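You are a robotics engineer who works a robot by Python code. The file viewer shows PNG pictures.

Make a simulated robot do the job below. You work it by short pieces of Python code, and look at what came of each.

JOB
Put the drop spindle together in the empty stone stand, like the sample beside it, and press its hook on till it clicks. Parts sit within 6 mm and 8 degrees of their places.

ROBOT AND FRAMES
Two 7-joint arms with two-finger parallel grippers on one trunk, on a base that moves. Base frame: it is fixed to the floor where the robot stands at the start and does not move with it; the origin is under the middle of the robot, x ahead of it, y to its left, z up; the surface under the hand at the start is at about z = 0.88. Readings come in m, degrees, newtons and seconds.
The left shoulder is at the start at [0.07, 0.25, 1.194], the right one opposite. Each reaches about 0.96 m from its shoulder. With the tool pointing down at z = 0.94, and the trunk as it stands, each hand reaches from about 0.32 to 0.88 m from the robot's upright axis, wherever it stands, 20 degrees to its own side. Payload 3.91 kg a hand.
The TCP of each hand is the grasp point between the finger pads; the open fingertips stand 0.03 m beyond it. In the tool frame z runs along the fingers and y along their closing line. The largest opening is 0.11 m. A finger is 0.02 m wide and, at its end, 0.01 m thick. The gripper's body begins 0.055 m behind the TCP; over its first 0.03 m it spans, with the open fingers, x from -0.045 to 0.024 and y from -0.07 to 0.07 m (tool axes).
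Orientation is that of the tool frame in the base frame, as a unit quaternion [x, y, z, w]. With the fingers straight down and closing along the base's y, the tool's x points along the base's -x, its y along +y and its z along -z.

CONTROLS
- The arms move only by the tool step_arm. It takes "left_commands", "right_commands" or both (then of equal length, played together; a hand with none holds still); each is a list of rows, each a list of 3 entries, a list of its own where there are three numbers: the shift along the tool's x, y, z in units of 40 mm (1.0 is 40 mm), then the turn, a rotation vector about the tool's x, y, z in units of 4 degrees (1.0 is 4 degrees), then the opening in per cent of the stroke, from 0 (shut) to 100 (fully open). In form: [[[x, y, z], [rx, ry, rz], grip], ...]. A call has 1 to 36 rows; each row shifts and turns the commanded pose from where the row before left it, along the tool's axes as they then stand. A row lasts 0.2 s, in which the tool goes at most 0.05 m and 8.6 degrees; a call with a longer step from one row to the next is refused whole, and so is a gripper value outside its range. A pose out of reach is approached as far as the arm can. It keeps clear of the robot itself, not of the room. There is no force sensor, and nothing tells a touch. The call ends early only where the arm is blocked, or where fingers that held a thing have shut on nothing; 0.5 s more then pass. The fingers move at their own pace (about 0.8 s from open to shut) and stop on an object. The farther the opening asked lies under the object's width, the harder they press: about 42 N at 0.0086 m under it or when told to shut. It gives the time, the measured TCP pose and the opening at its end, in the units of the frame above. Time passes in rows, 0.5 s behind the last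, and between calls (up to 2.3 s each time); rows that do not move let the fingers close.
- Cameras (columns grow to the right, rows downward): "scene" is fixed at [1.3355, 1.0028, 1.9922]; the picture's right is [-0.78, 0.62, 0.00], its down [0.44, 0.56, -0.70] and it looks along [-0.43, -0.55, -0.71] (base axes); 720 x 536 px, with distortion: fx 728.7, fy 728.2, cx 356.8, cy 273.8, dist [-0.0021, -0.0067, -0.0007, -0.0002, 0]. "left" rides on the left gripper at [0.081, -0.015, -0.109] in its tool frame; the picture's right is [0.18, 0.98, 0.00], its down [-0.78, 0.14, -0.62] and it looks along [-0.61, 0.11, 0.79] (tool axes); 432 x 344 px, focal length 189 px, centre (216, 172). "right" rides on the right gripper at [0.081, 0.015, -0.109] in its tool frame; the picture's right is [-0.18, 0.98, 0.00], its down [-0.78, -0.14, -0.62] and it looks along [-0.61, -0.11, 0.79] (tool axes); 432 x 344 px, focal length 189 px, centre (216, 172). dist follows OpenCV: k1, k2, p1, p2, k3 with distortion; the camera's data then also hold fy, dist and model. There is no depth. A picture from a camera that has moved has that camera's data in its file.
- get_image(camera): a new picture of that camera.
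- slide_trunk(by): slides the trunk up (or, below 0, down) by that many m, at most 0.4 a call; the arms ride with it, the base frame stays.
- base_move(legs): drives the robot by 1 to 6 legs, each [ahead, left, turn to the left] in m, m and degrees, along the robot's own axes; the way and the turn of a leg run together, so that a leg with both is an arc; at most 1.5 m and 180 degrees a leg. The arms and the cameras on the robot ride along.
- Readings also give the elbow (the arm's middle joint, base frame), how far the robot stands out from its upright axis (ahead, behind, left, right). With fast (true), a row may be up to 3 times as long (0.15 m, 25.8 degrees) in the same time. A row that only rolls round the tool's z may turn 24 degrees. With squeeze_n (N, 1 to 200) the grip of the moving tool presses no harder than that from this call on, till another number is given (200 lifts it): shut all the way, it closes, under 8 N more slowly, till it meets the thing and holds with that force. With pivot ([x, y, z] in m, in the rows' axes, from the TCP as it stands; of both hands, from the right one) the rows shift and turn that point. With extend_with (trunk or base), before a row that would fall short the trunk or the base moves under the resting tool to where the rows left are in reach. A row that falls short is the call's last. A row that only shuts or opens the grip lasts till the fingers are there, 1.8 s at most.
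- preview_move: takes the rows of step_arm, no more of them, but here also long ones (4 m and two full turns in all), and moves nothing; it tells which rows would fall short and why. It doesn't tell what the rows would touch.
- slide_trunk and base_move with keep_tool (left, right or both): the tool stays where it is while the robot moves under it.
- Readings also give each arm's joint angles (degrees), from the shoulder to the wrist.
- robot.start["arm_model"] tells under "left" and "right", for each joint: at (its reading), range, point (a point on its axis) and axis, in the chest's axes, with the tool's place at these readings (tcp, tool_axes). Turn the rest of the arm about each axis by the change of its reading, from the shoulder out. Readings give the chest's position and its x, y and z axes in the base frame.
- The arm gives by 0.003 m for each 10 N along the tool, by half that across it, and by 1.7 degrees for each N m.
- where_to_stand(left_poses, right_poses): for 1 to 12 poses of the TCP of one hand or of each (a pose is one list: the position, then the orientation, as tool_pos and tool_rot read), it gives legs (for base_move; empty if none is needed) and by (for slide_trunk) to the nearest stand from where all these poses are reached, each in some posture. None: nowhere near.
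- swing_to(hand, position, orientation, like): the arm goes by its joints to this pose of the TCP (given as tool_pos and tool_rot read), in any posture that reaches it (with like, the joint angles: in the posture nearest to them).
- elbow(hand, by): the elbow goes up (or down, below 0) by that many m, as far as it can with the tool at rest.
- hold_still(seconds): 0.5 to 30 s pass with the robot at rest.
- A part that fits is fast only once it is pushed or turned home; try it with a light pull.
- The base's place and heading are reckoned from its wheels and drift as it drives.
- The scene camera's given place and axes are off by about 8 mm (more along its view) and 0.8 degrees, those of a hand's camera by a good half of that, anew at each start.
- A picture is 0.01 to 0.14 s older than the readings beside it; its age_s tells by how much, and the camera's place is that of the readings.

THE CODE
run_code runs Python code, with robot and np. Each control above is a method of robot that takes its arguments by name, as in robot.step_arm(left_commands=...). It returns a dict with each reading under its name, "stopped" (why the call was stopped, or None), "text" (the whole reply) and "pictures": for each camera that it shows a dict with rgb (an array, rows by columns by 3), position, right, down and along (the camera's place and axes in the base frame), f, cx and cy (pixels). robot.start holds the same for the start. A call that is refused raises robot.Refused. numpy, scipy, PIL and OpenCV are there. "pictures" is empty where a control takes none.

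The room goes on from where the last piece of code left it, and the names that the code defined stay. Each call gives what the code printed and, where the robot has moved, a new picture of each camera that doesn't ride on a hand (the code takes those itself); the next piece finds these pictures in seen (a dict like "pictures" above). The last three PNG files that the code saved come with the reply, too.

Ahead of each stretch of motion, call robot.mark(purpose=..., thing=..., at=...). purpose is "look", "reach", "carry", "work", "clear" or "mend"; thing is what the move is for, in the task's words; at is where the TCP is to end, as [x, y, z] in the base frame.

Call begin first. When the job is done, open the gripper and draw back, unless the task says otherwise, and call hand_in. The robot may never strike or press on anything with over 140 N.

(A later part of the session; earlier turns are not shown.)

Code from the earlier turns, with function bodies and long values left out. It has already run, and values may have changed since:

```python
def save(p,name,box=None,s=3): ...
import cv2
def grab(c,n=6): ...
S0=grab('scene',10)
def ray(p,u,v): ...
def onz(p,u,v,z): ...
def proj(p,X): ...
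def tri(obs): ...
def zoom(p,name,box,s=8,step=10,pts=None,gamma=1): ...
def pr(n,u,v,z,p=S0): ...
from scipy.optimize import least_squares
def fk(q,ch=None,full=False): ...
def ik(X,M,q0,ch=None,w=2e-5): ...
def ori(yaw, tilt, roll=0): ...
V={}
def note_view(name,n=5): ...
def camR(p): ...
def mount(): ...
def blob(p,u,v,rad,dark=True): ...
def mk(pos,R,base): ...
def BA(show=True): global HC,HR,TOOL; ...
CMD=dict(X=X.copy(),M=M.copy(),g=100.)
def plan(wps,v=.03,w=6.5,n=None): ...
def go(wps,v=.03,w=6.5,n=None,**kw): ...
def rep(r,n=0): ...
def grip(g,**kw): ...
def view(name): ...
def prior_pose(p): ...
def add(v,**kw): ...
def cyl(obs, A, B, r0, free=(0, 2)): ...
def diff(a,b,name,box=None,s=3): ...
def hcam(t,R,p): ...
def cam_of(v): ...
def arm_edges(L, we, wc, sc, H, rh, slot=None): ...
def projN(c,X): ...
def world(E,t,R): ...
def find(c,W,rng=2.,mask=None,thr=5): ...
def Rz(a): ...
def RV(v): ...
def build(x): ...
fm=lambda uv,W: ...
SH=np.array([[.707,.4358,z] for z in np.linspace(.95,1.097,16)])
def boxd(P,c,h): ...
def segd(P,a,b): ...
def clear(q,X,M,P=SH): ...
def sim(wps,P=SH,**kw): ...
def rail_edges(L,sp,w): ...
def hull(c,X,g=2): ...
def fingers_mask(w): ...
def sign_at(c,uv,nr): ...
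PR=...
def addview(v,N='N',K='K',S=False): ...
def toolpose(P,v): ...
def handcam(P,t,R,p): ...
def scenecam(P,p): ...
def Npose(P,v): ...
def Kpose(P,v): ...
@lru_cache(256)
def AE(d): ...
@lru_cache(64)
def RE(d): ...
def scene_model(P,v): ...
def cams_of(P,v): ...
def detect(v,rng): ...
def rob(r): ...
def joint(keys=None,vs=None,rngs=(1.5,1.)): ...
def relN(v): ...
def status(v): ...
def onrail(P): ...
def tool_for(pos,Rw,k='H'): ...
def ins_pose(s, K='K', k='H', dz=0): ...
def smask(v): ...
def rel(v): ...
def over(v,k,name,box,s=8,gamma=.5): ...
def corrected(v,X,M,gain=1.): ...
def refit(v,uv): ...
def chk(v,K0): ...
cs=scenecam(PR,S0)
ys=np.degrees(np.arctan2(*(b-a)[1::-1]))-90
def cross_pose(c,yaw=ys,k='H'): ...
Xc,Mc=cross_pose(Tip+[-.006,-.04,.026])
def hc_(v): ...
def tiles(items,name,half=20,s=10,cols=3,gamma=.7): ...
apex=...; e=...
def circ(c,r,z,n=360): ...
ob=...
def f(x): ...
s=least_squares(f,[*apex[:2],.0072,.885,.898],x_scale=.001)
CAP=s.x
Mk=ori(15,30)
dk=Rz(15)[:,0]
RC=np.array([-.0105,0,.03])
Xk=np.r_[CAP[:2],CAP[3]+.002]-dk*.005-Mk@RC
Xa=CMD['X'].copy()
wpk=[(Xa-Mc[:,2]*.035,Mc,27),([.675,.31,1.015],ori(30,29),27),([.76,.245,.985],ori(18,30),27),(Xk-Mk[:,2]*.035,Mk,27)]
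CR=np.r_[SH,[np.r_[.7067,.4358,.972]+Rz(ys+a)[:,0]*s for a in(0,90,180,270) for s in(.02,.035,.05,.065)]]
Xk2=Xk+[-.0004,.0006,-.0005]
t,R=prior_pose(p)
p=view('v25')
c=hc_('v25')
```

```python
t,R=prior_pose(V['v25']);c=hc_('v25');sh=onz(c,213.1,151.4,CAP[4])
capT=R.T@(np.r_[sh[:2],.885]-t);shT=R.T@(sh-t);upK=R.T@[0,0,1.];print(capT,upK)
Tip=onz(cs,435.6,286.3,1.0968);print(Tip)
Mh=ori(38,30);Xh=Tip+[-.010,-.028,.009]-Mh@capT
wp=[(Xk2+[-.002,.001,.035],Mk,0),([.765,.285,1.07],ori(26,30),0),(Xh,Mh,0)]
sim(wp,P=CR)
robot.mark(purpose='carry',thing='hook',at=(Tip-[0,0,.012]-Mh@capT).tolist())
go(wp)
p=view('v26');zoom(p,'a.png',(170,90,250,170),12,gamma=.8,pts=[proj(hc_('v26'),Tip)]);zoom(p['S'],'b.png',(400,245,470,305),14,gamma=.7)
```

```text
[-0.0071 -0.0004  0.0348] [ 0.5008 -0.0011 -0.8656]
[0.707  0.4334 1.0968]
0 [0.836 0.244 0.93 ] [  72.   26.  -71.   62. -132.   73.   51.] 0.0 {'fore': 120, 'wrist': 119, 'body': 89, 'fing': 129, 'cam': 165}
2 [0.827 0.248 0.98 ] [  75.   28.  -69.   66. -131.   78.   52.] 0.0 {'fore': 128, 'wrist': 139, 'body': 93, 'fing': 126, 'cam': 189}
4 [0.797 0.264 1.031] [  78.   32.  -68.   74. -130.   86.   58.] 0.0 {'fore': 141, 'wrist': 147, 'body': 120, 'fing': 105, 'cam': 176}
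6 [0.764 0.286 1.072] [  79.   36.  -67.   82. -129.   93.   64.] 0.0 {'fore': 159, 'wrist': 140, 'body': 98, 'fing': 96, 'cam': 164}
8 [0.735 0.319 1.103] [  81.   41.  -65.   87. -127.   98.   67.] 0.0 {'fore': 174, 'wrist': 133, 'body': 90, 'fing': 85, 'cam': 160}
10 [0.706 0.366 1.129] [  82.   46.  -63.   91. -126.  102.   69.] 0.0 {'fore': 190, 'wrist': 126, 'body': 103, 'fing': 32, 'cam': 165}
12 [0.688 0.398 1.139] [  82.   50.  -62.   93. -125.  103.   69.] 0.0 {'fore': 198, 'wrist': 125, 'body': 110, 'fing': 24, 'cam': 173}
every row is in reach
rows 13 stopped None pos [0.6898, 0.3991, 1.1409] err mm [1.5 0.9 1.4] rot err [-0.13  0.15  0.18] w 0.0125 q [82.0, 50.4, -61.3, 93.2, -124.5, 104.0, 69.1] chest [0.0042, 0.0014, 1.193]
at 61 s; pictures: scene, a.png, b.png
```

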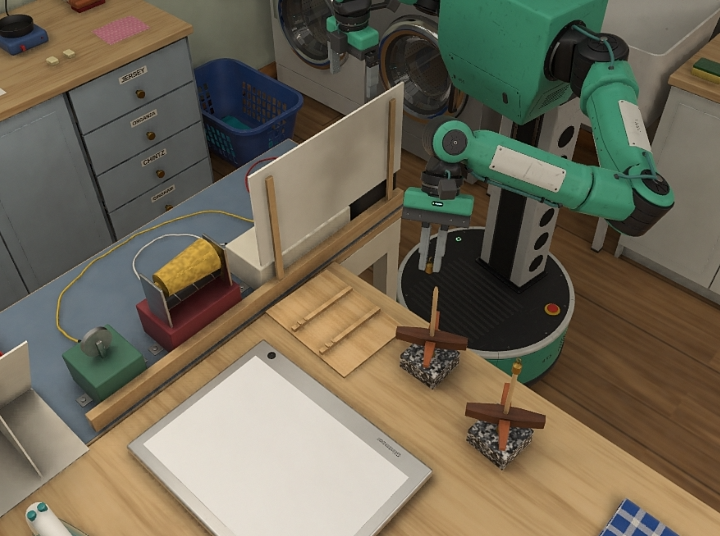

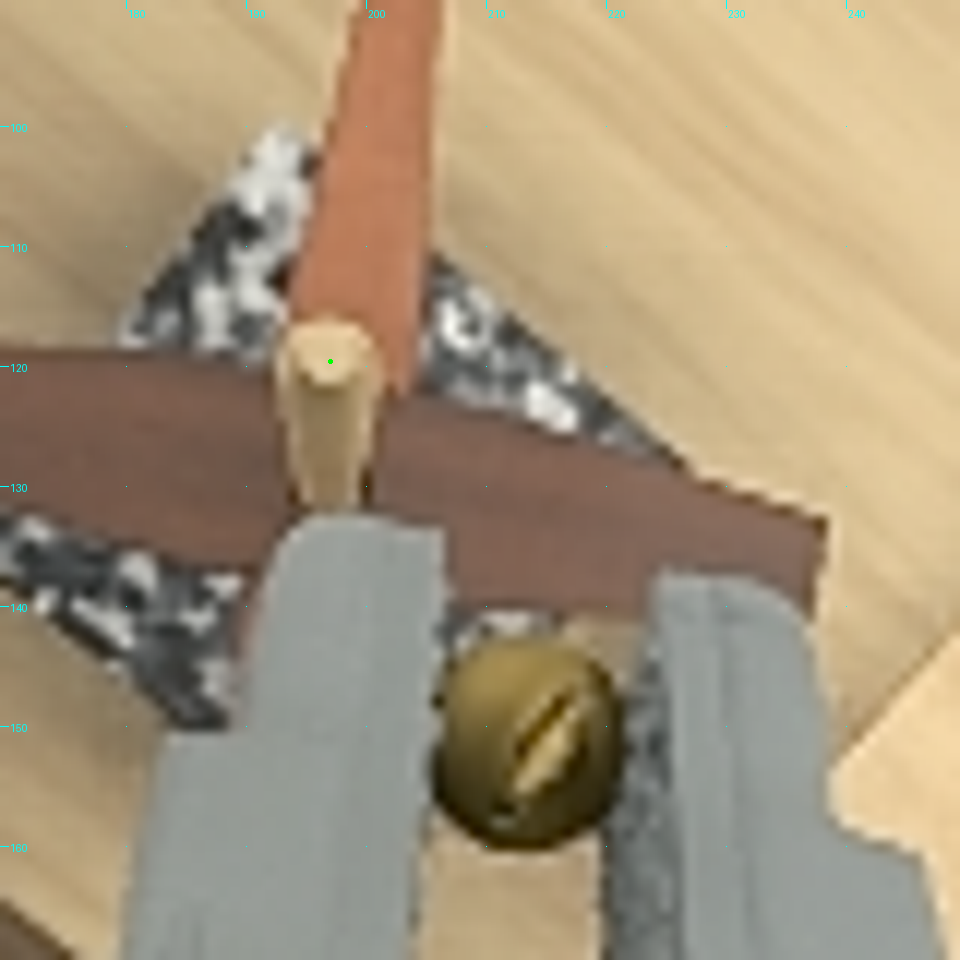

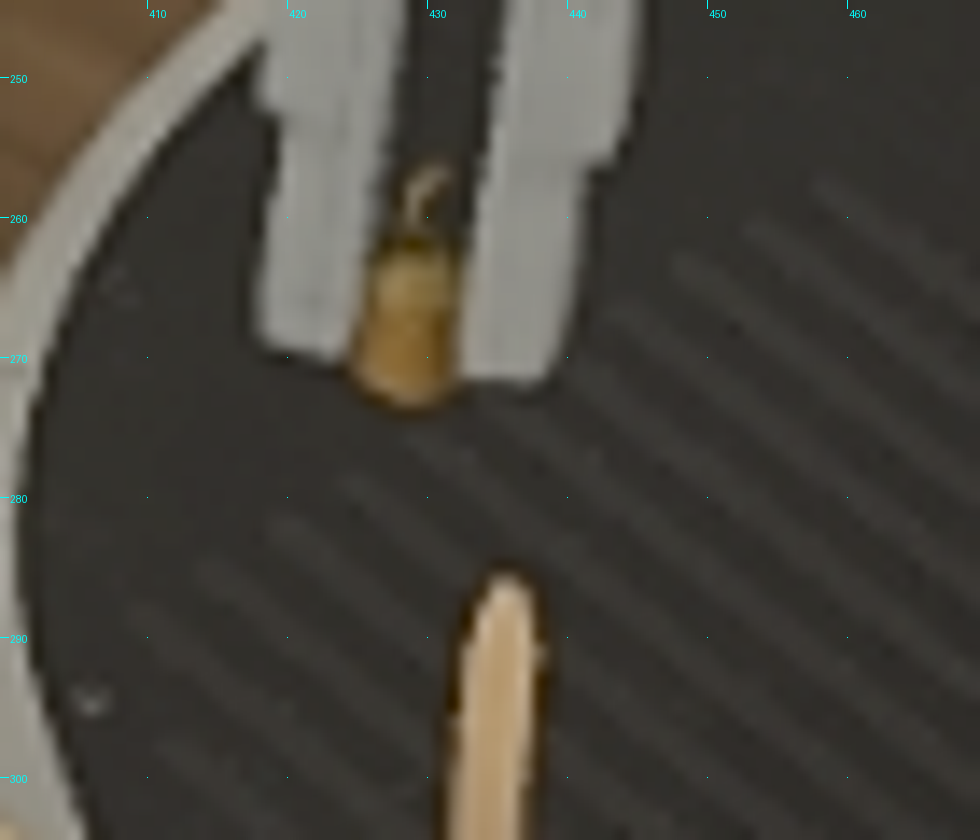

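```python
t,R=prior_pose(V['v26']);c=hc_('v26');Tip,e=tri([(c,196.9,118.9),(cs,435.6,286.5)]);m=t+R@capT;print(Tip,e,m,projN(cs,circ(m,.007,m[2]))[:,1].max(),proj(cs,m))
dl=Tip-m;dl[2]+=.003;Xa=CMD['X'].copy()
go([(Xa+dl*[.85,.85,.4],Mh,0),(Xa+dl,Mh,0)],v=.008)
p=view('v27');t,R=prior_pose(p);m=t+R@capT;print(m-Tip)
# motion of the hand from the cross as seen in both hand pictures
def rect(v,z,cx,cy,h=.075,n=300):
    g=np.linspace(-h,h,n);X=np.array([[cx+a,cy+b,z] for b in g for a in g]);uv=projN(hc_(v),X)
    im=cv2.remap(V[v]['rgb'],uv[:,0].reshape(n,n).astype(np.float32),uv[:,1].reshape(n,n).astype(np.float32),cv2.INTER_CUBIC);return {'rgb':im}
diff(rect('v26',.972,.707,.435),rect('v27',.972,.707,.435),'a.png',None,4)
zoom(p['S'],'b.png',(415,260,455,300),22,gamma=.7,pts=projN(cs,circ(Tip,.007,m[2],16)))
sc=onz(cs,505.7,411.7,.972);print(sc,[(z,projN(cs,circ(sc,.007,z))[:,1].max().round(1)) for z in(1.074,1.078,1.082,1.086)])
```

```text
[0.7073 0.4339 1.0969] [array([0.1, 0. ]), array([0., 0.])] [0.6976 0.4054 1.1065] 273.5542017371972 [428.6737 270.6026]
rows 6 stopped None pos [0.6983, 0.4261, 1.1335] err mm [ 0.3 -0.5  0.6] rot err [-0.13  0.15  0.18] w 0.0125 q [81.6, 52.1, -62.0, 90.6, -124.5, 100.8, 66.0] chest [0.0054, 0.001, 1.1955]
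[-0.0005 -0.0003  0.0025]
[0.7261 0.6339 0.972 ] [(1.074, np.float64(378.6)), (1.078, np.float64(377.1)), (1.082, np.float64(375.6)), (1.086, np.float64(374.0))]
at 63 s; pictures: scene, a.png, b.png
```

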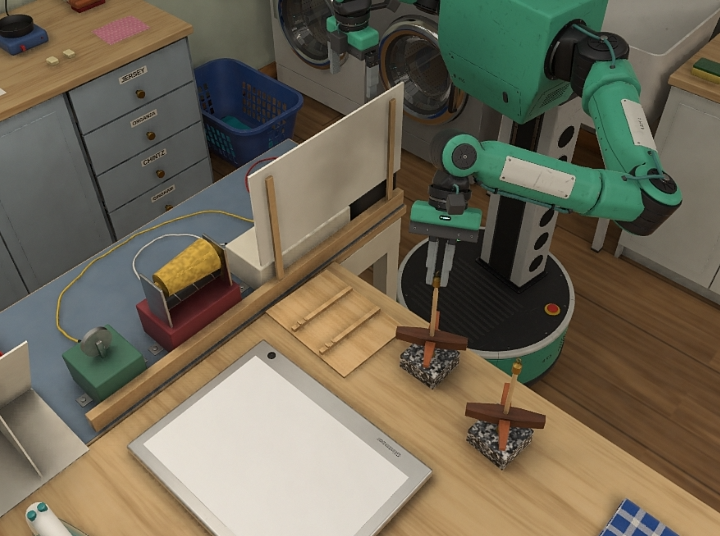

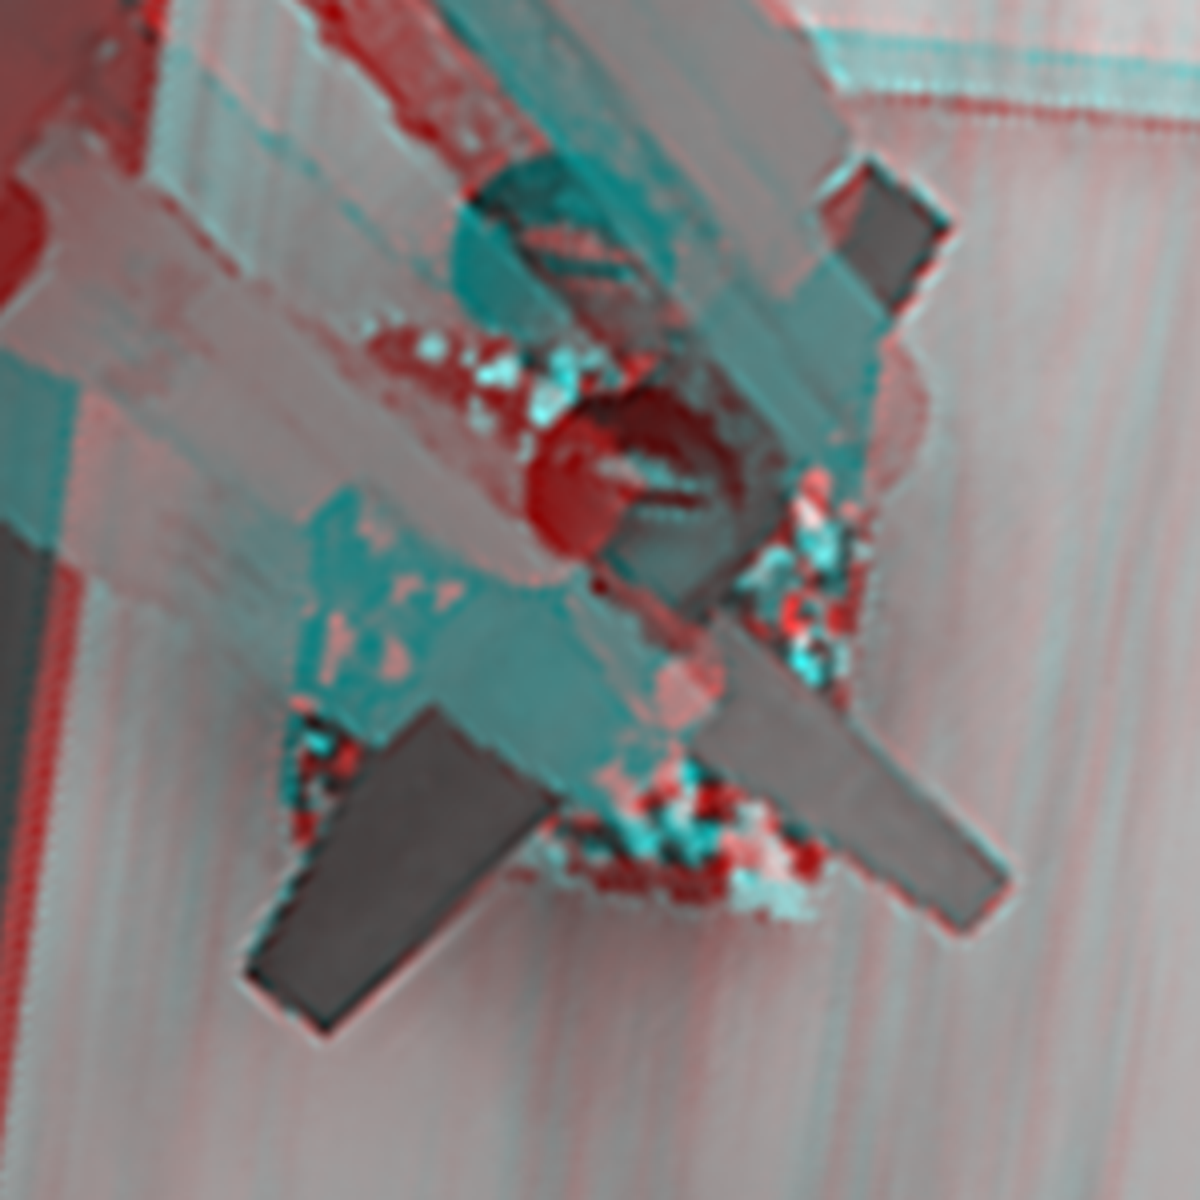

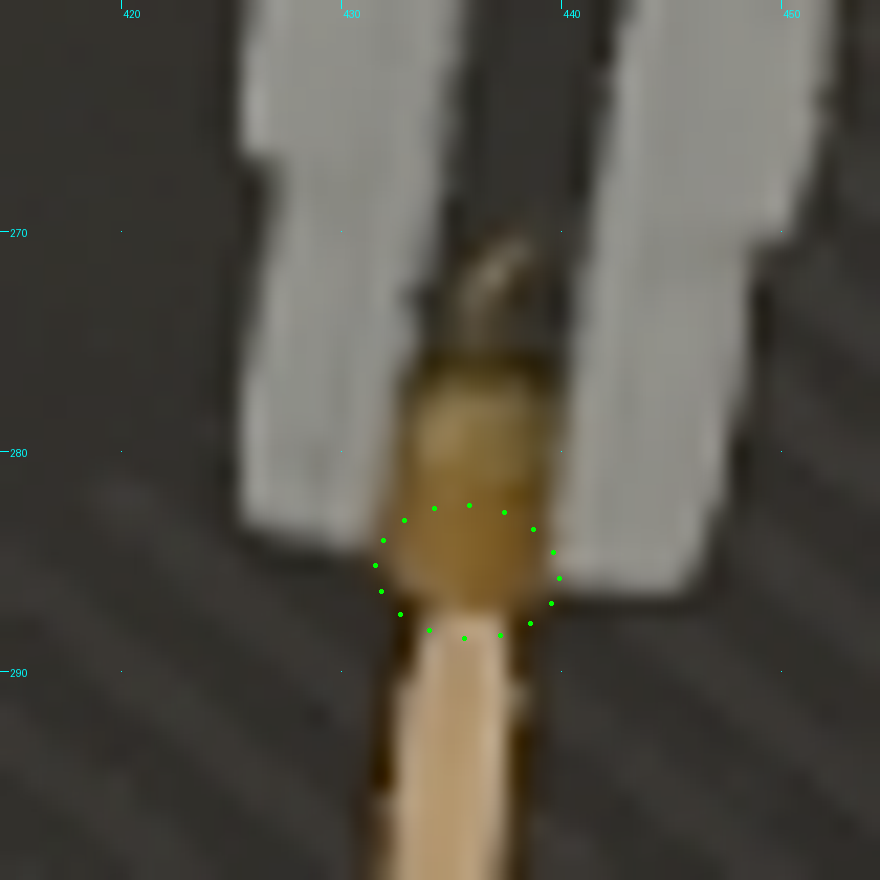

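```python
Xa=CMD['X'].copy()
go([(Xa+[.0012,.0003,-.001],Mh,0),(Xa+[.0012,.0004,-.0145],Mh,0)],v=.003)
def capstate(v,name):
    p=view(v);t,R=prior_pose(p);m=t+R@capT;print('mouth',m,'cmd',CMD['X']+CMD['M']@capT)
    tiles([(scenecam(PR,p['S']),Tip,None),(hc_(v),t+R@shT,None)],name,36,9,2)
    return p
p=capstate('v28','a.png')
```

```text
rows 8 stopped None pos [0.7, 0.4257, 1.1191] err mm [ 0.8 -1.3  0.7] rot err [-0.13  0.15  0.18] w 0.0125 q [80.3, 52.3, -62.3, 90.9, -125.1, 99.5, 66.6] chest [0.0054, 0.001, 1.1955]
mouth [0.7078 0.4331 1.0852] cmd [0.7079 0.4342 1.0847]
at 65 s; pictures: scene, a.png
```

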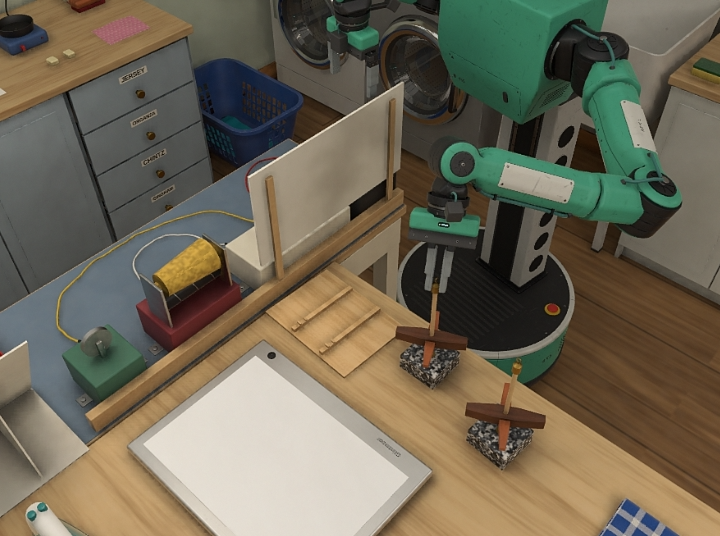

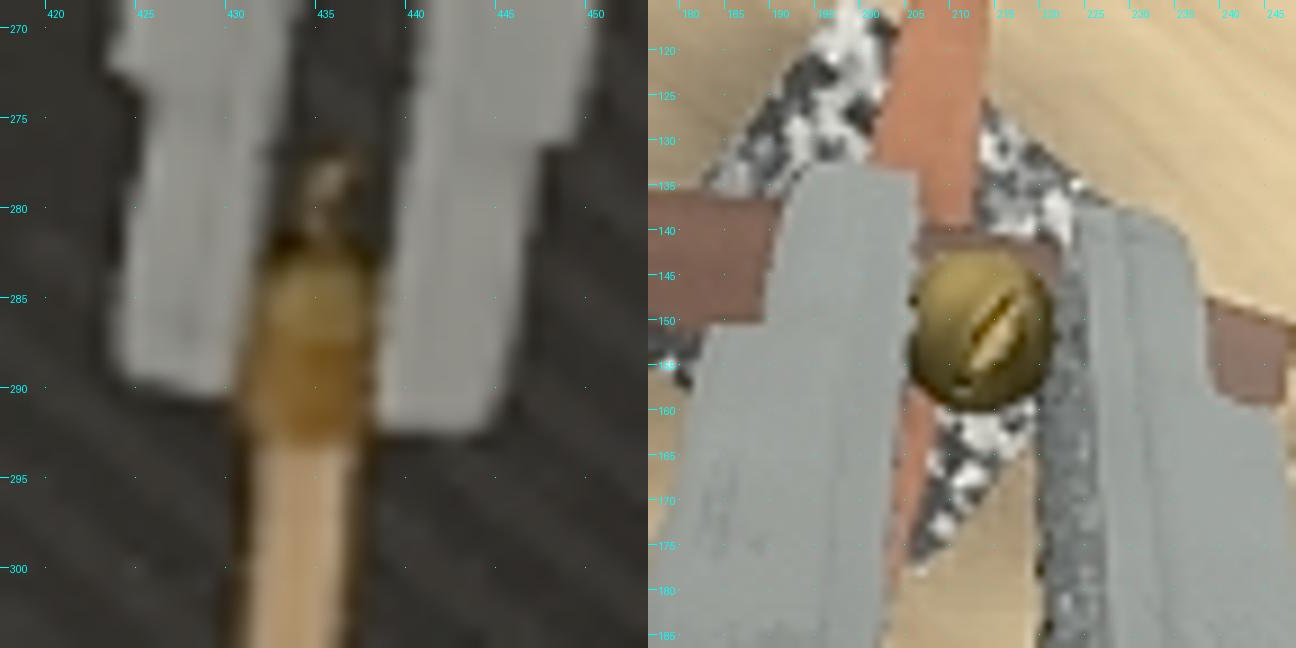

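```python
Xa=CMD['X'].copy();X28=Xa.copy()
robot.mark(purpose='work',thing='hook',at=(Xa+[0,.0012,-.004]).tolist())
r=go([(Xa+[0,.0012,-.007],Mh,0)],v=.002);print(r['text'][:200])
p=capstate('v29','a.png')
```

```text
rows 6 stopped None pos [0.6988, 0.4261, 1.1151] err mm [-0.4 -2.1  3.7] rot err [-0.03 -0.05  0.06] w 0.0125 q [79.8, 52.6, -62.3, 91.1, -125.4, 99.0, 66.7] chest [0.0033, -0.0002, 1.1974]
t: 66.4
left_tool_pos: [0.6988, 0.4261, 1.1151]
left_tool_rot: [0.913, 0.315, 0.245, -0.084]
left_gripper_width: 0.0125
left_joint angles: [79.8, 52.6, -62.3, 91.1, -125.4, 99.0, 66.7]
left_elbow: [0.
mouth [0.7072 0.4338 1.0817] cmd [0.7079 0.4354 1.0777]
at 66 s; pictures: scene, a.png
```

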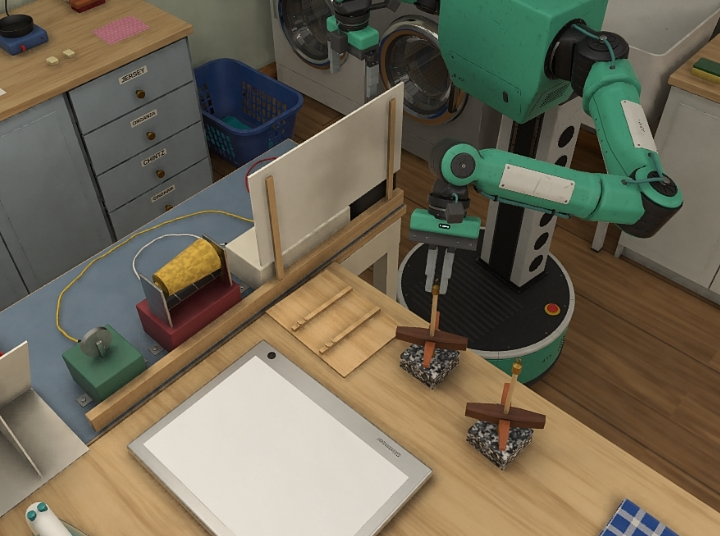

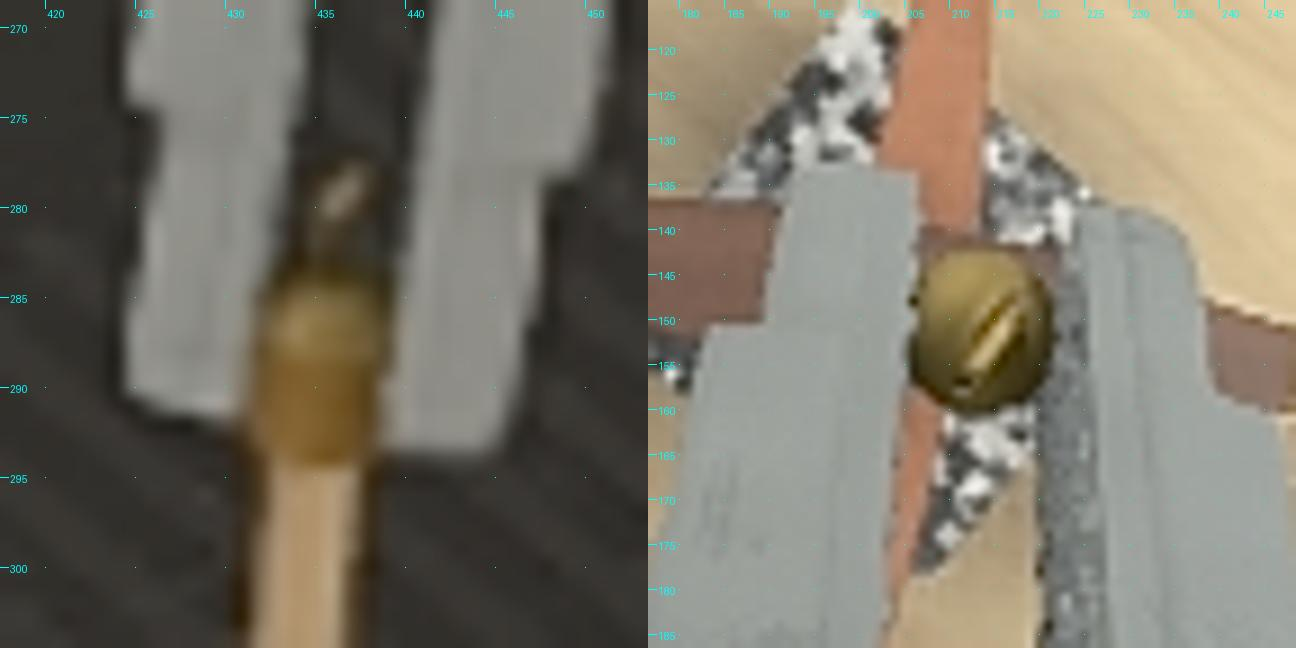

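```python
Xa=CMD['X'].copy()
r=go([(Xa+[.0005,.001,-.005],Mh,0)],v=.002)
p=capstate('v30','a.png')
```

```text
rows 5 stopped None pos [0.6989, 0.4264, 1.1148] err mm [-0.8 -2.8  8.4] rot err [ 0.02 -0.54  0.03] w 0.0125 q [79.7, 52.7, -62.3, 91.1, -125.7, 98.6, 66.7] chest [0.003, 0.0017, 1.1971]
mouth [0.7076 0.4337 1.0816] cmd [0.7084 0.4364 1.0727]
at 68 s; pictures: scene, a.png
```

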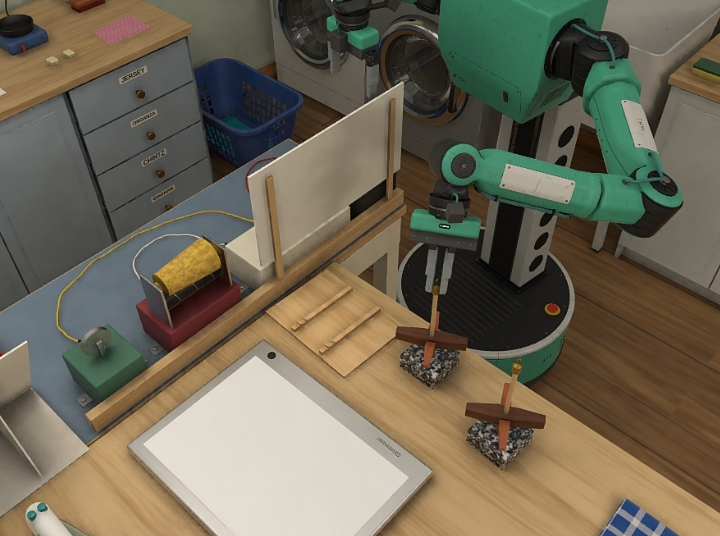

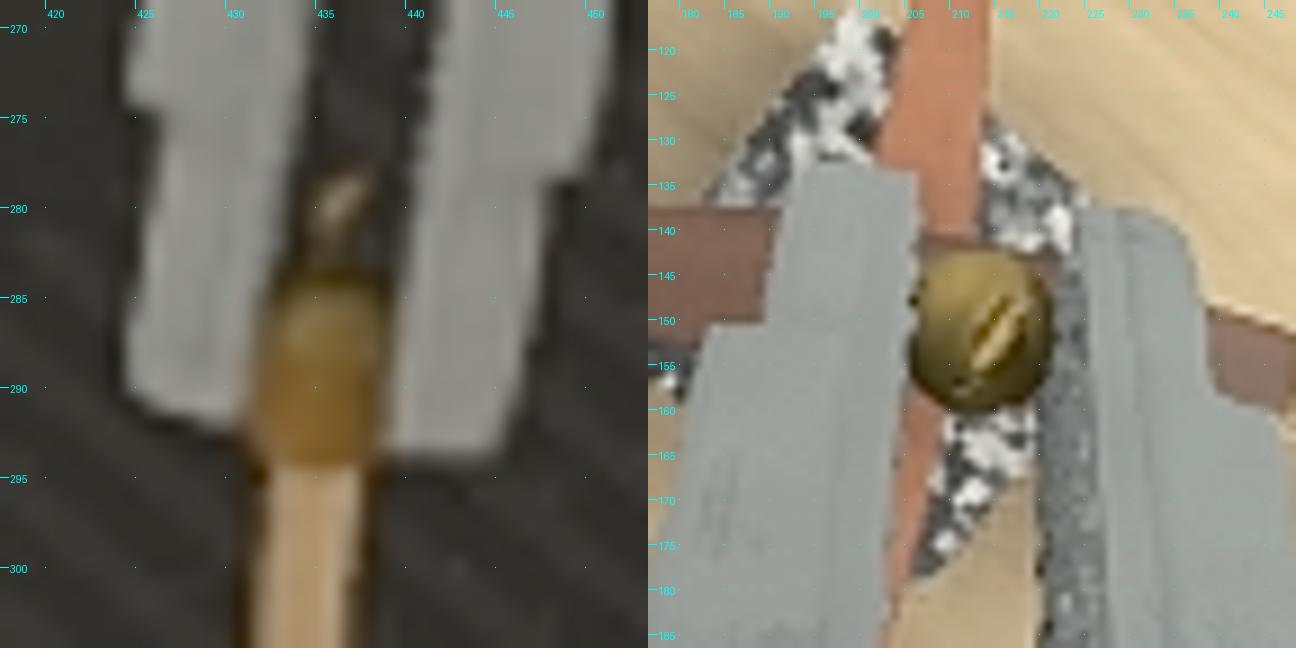

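```python
Xseat=X28+[-.0002,.0012,-.0035]
go([(Xseat+[0,0,.006],Mh,0)],v=.004)
p=capstate('v31','a.png');diff(V['v28']['S'],p['S'],'b.png',(385,260,480,395),8)
def sh(a,b,box):
    g=lambda p:cv2.cvtColor(p['rgb'],cv2.COLOR_RGB2GRAY).astype(np.float32)
    m=np.zeros(a['rgb'].shape[:2],np.uint8);m[box[1]:box[3],box[0]:box[2]]=1
    return cv2.findTransformECC(g(a),g(b),np.eye(2,3,dtype=np.float32),cv2.MOTION_TRANSLATION,(3,100,1e-5),m,3)[1][:,2]
print('thick arm shift px',sh(V['v28']['S'],p['S'],(445,328,470,346)),'stand',sh(V['v28']['S'],p['S'],(415,370,450,385)))
```

```text
rows 6 stopped None pos [0.6999, 0.4275, 1.12] err mm [ 0.9 -0.7 -0.9] rot err [-0.11  0.18  0.04] w 0.0125 q [80.3, 52.4, -62.1, 90.8, -125.1, 99.7, 66.3] chest [0.0051, 0.0023, 1.1958]
mouth [0.7077 0.4348 1.0869] cmd [0.7077 0.4354 1.0872]
thick arm shift px [ 0.3358 -1.4529] stand [0.0023 0.0109]
at 69 s; pictures: scene, a.png, b.png
```

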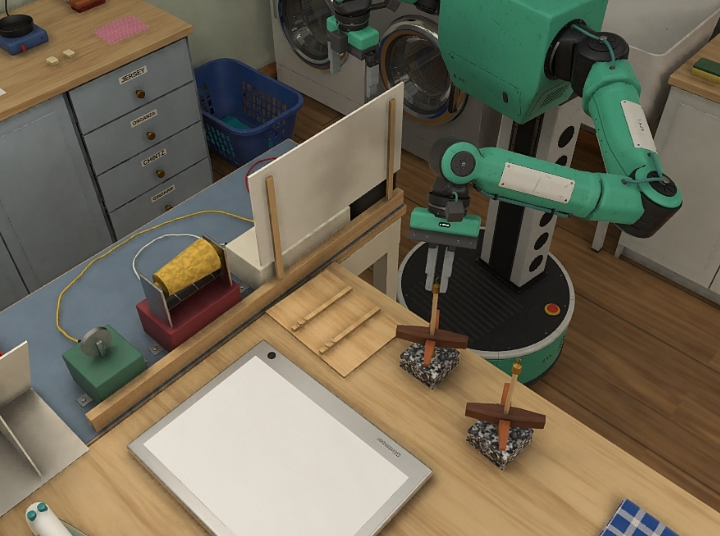

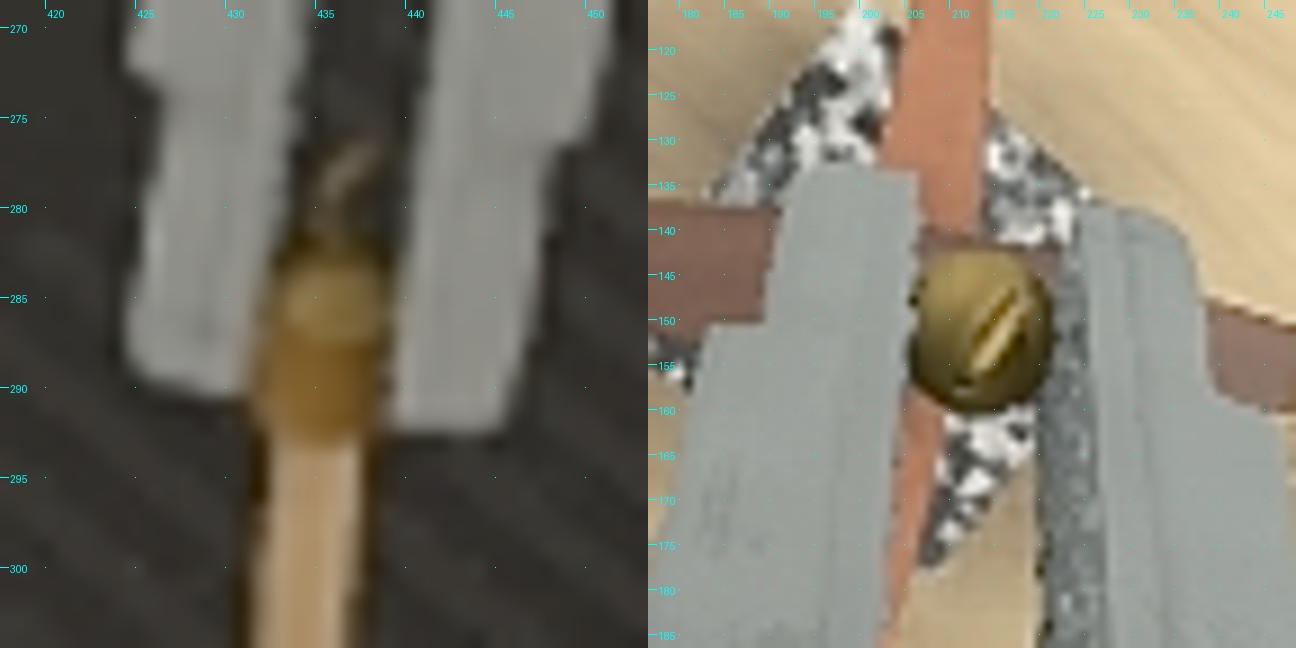

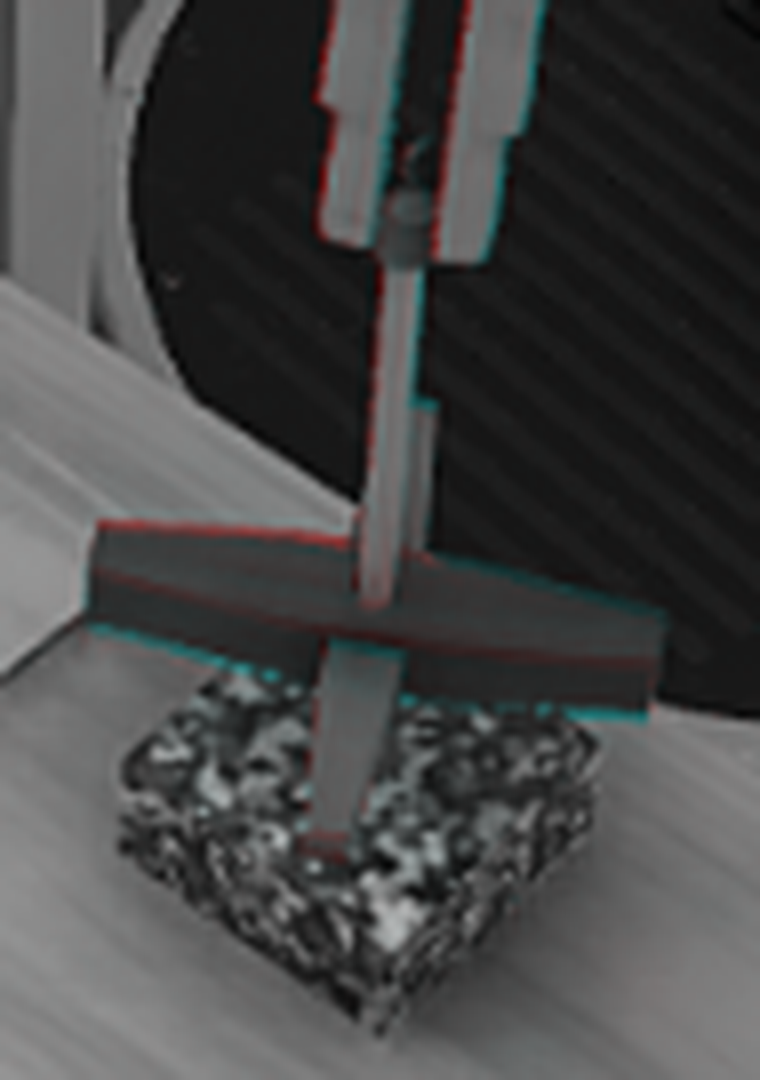

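```python
robot.mark(purpose='work',thing='hook',at=Xseat.tolist())
go([(Xseat-[0,0,.0005],Mh,0)],v=.003)
Xe=Xseat-Mh[:,2]*.05+[-.07,-.01,.02]
robot.mark(purpose='clear',thing='drop spindle',at=Xe.tolist())
grip(45)
go([(Xseat-Mh[:,2]*.035+[-.008,-.006,0],Mh,70),(Xe,ori(25,34),100)],v=.025)
p=view('v32');zoom(p['S'],'a.png',(385,250,565,480),5,gamma=.7);save(p,'b.png')
print('thick arm shift px',sh(V['v28']['S'],p['S'],(445,328,470,346)),'stand',sh(S0,p['S'],(415,372,450,385)),'sample',sh(S0,p['S'],(460,355,550,470)))
```

```text
rows 5 stopped None pos [0.6991, 0.4278, 1.1164] err mm [ 0.1 -0.4  2. ] rot err [-0.17  0.02  0.04] w 0.0125 q [79.9, 52.6, -62.2, 91.2, -125.4, 99.2, 66.7] chest [0.0048, 0.0023, 1.1959]
rows 0 stopped None pos [0.6998, 0.4273, 1.1143] err mm [ 0.8 -0.9 -0.1] rot err [0.01 0.08 0.2 ] w 0.0495 q [79.8, 52.5, -62.3, 91.1, -125.4, 99.2, 66.7] chest [0.0049, 0.0022, 1.1958]
rows 7 stopped None pos [0.6094, 0.403, 1.177] err mm [ 0.1  0.2 -1.2] rot err [-0.14  0.14 -0.15] w 0.1098 q [81.6, 61.8, -56.9, 110.5, -117.8, 102.2, 62.5] chest [0.0046, 0.0023, 1.1958]
thick arm shift px [1.0576 1.4501] stand [ 0.0221 -0.0149] sample [0.0242 0.016 ]
at 73 s; pictures: scene, a.png, b.png
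```

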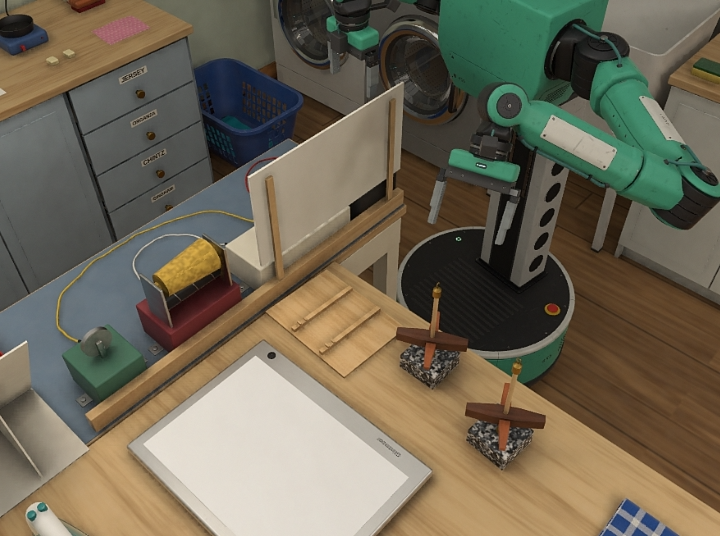

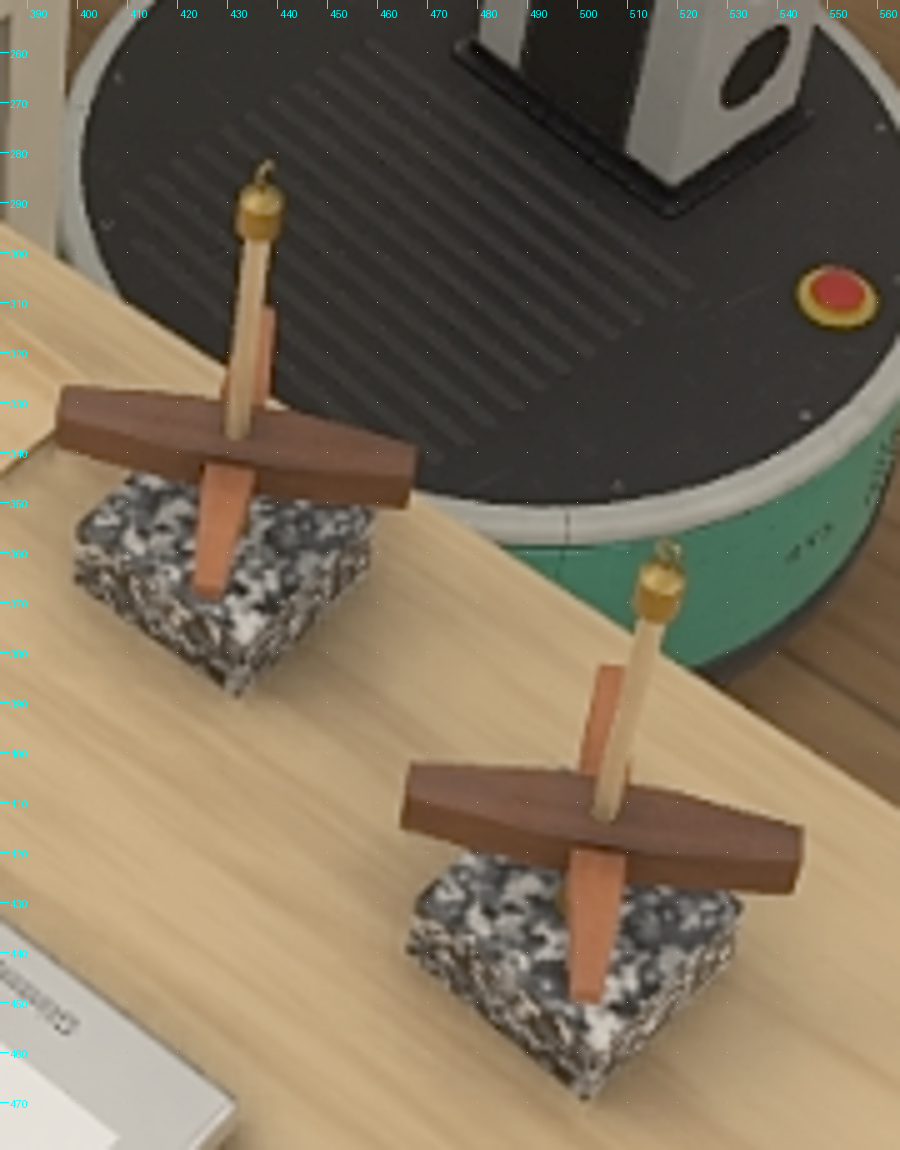

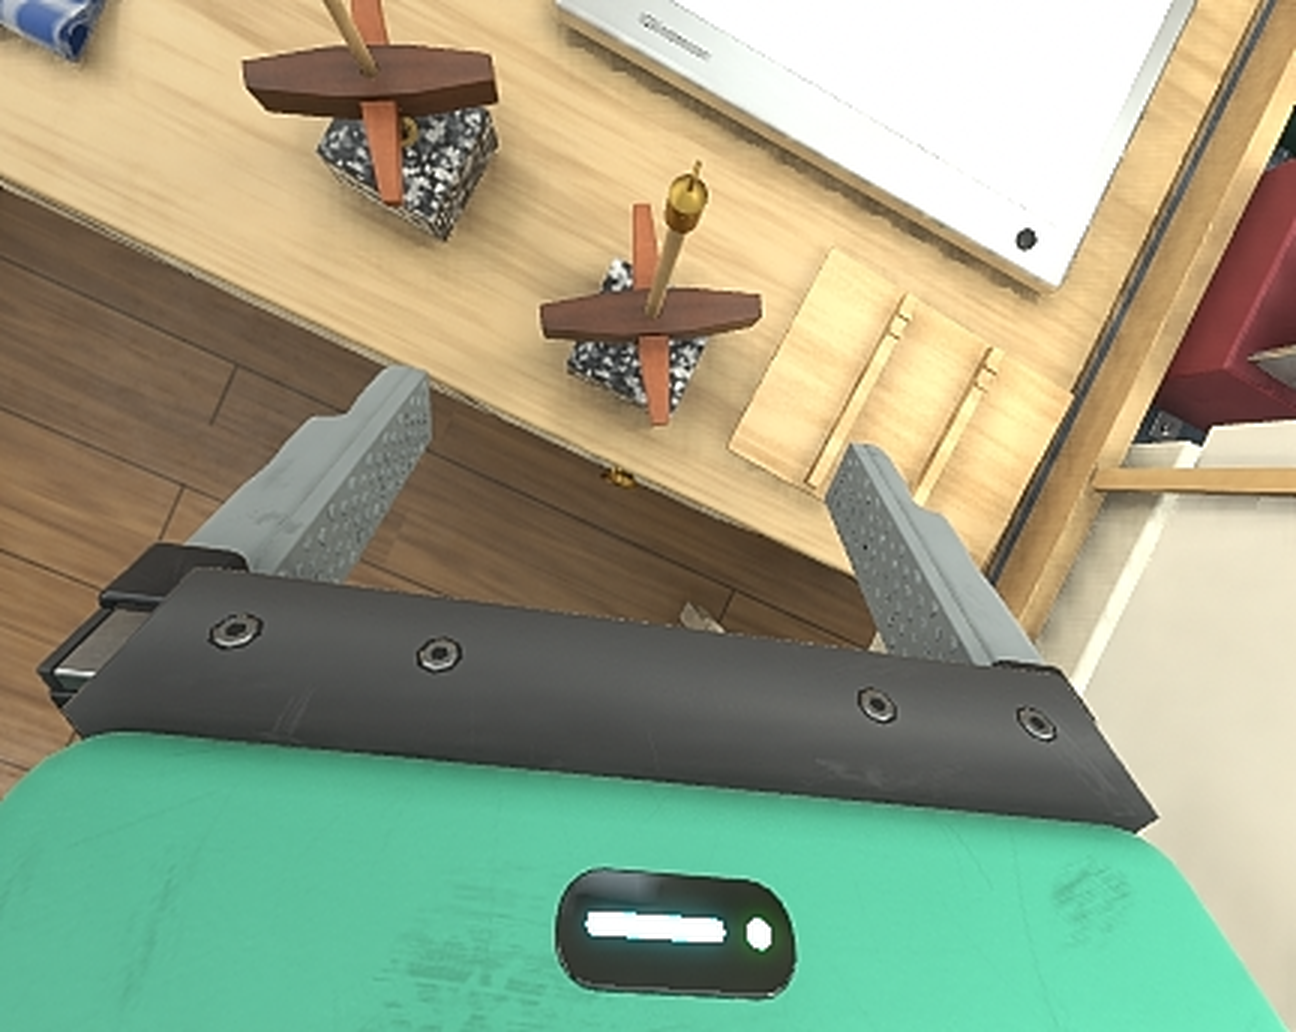

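```python
c=hc_('v32');s_=scenecam(PR,V['v32']['S'])
def fitK(X,yaw):
    x=np.r_[X,0,0,0];E=AE(tuple(PR['Kd']));E=E[np.abs(E[:,0])>.013]
    for rng in(2.5,1.5,1.):
        W=world(E,x[:3],RV(x[3:])@Rz(yaw));F=[find(k,W,rng) for k in(c,s_)]
        f=lambda x:np.concatenate([((projN(k,world(E,x[:3],RV(x[3:])@Rz(yaw))[i,:3])-uv)*nr).sum(1)/.3 for k,(i,uv,nr) in zip((c,s_),F)])
        x=least_squares(f,x,x_scale=.001,loss='cauchy').x
    return x[:3],np.degrees(x[3:])
print('ours',fitK([.7075,.4365,.972],ys+90));print('sample',fitK([.726,.634,.972],ys+90))
X,e=tri([(c,228.8,63.6),(s_,436.7,289.5)]);print('cap shoulder',X,e,'stand',PR['p_stand'])
tiles([(c,X,np.r_[circ(X,.007,X[2],12)]),(s_,X,np.r_[circ(X,.007,X[2],12),circ(X,.007,X[2]-.015,12)])],'a.png',26,12,2)
```

```text
ours (array([0.7089, 0.438 , 0.9716]), array([-2.1719,  2.4621, -0.4425]))
sample (array([0.7261, 0.6332, 0.9712]), array([-0.212 ,  0.0569,  0.776 ]))
cap shoulder [0.7124 0.4419 1.0995] [array([ 0.3, -0. ]), array([0.2, 0.1])] stand [0.7068 0.4354 0.915 ]
at 73 s; pictures: a.png
```

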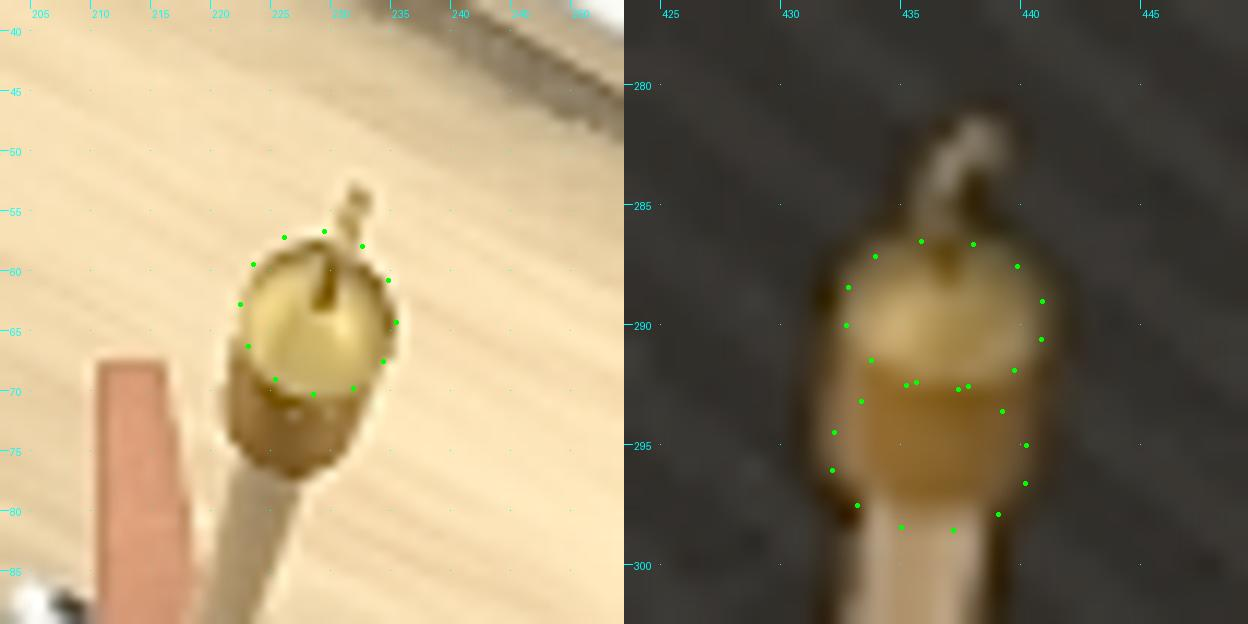

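```python
Mu=ori(-37,32);Xu=np.array([.7066,.4342,1.083])-Mu@capT
robot.mark(purpose='mend',thing='drop spindle',at=Xu.tolist())
go([(Xu-Mu[:,2]*.04+[-.006,0,0],ori(-33,32),55),(Xu,Mu,42)],v=.018,w=7.5)
p=view('v33');t,R=prior_pose(p);c=hc_('v33');print(t+R@capT)
zoom(p,'a.png',(160,100,270,200),9,gamma=.8,pts=[proj(c,X),proj(c,[.7066,.4342,1.0985]),proj(c,t+R@shT)])
```

```text
Traceback (most recent call last):
  File "code53", line 4, in <module>
    go([(Xu-Mu[:,2]*.04+[-.006,0,0],ori(-33,32),55),(Xu,Mu,42)],v=.018,w=7.5)
    ~~^^^^^^^^^^^^^^^^^^^^^^^^^^^^^^^^^^^^^^^^^^^^^^^^^^^^^^^^^^^^^^^^^^^^^^^
  File "code10", line 23, in go
    r=robot.step_arm(left_commands=rows,**kw);LAST['r']=r
Refused: row 3 steps farther than a row can; nothing moved
at 73 s; pictures: scene
```

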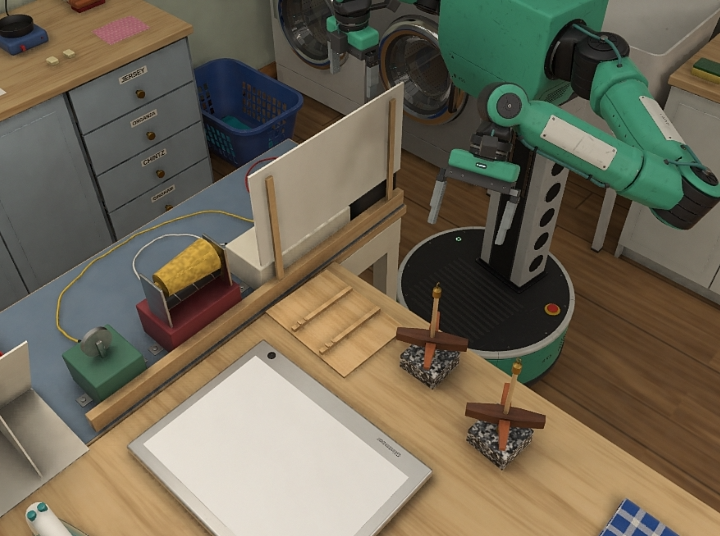

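```python
go([(Xu-Mu[:,2]*.04+[-.006,0,0],ori(-33,32),55),(Xu,Mu,42)],v=.018,w=6)
p=view('v33');t,R=prior_pose(p);c=hc_('v33');print(t+R@capT)
zoom(p,'a.png',(160,100,270,200),9,gamma=.8,pts=[proj(c,X),proj(c,[.7066,.4342,1.0985]),proj(c,t+R@shT)])
```

```text
rows 15 stopped None pos [0.6962, 0.4413, 1.1148] err mm [-0.3 -0.1 -1.5] rot err [-0.04  0.42 -0.06] w 0.045 q [75.5, 60.7, -55.3, 83.1, -90.3, 80.4, -17.6] chest [0.0046, 0.0018, 1.194]
[0.7059 0.4339 1.0825]
at 76 s; pictures: scene, a.png
```

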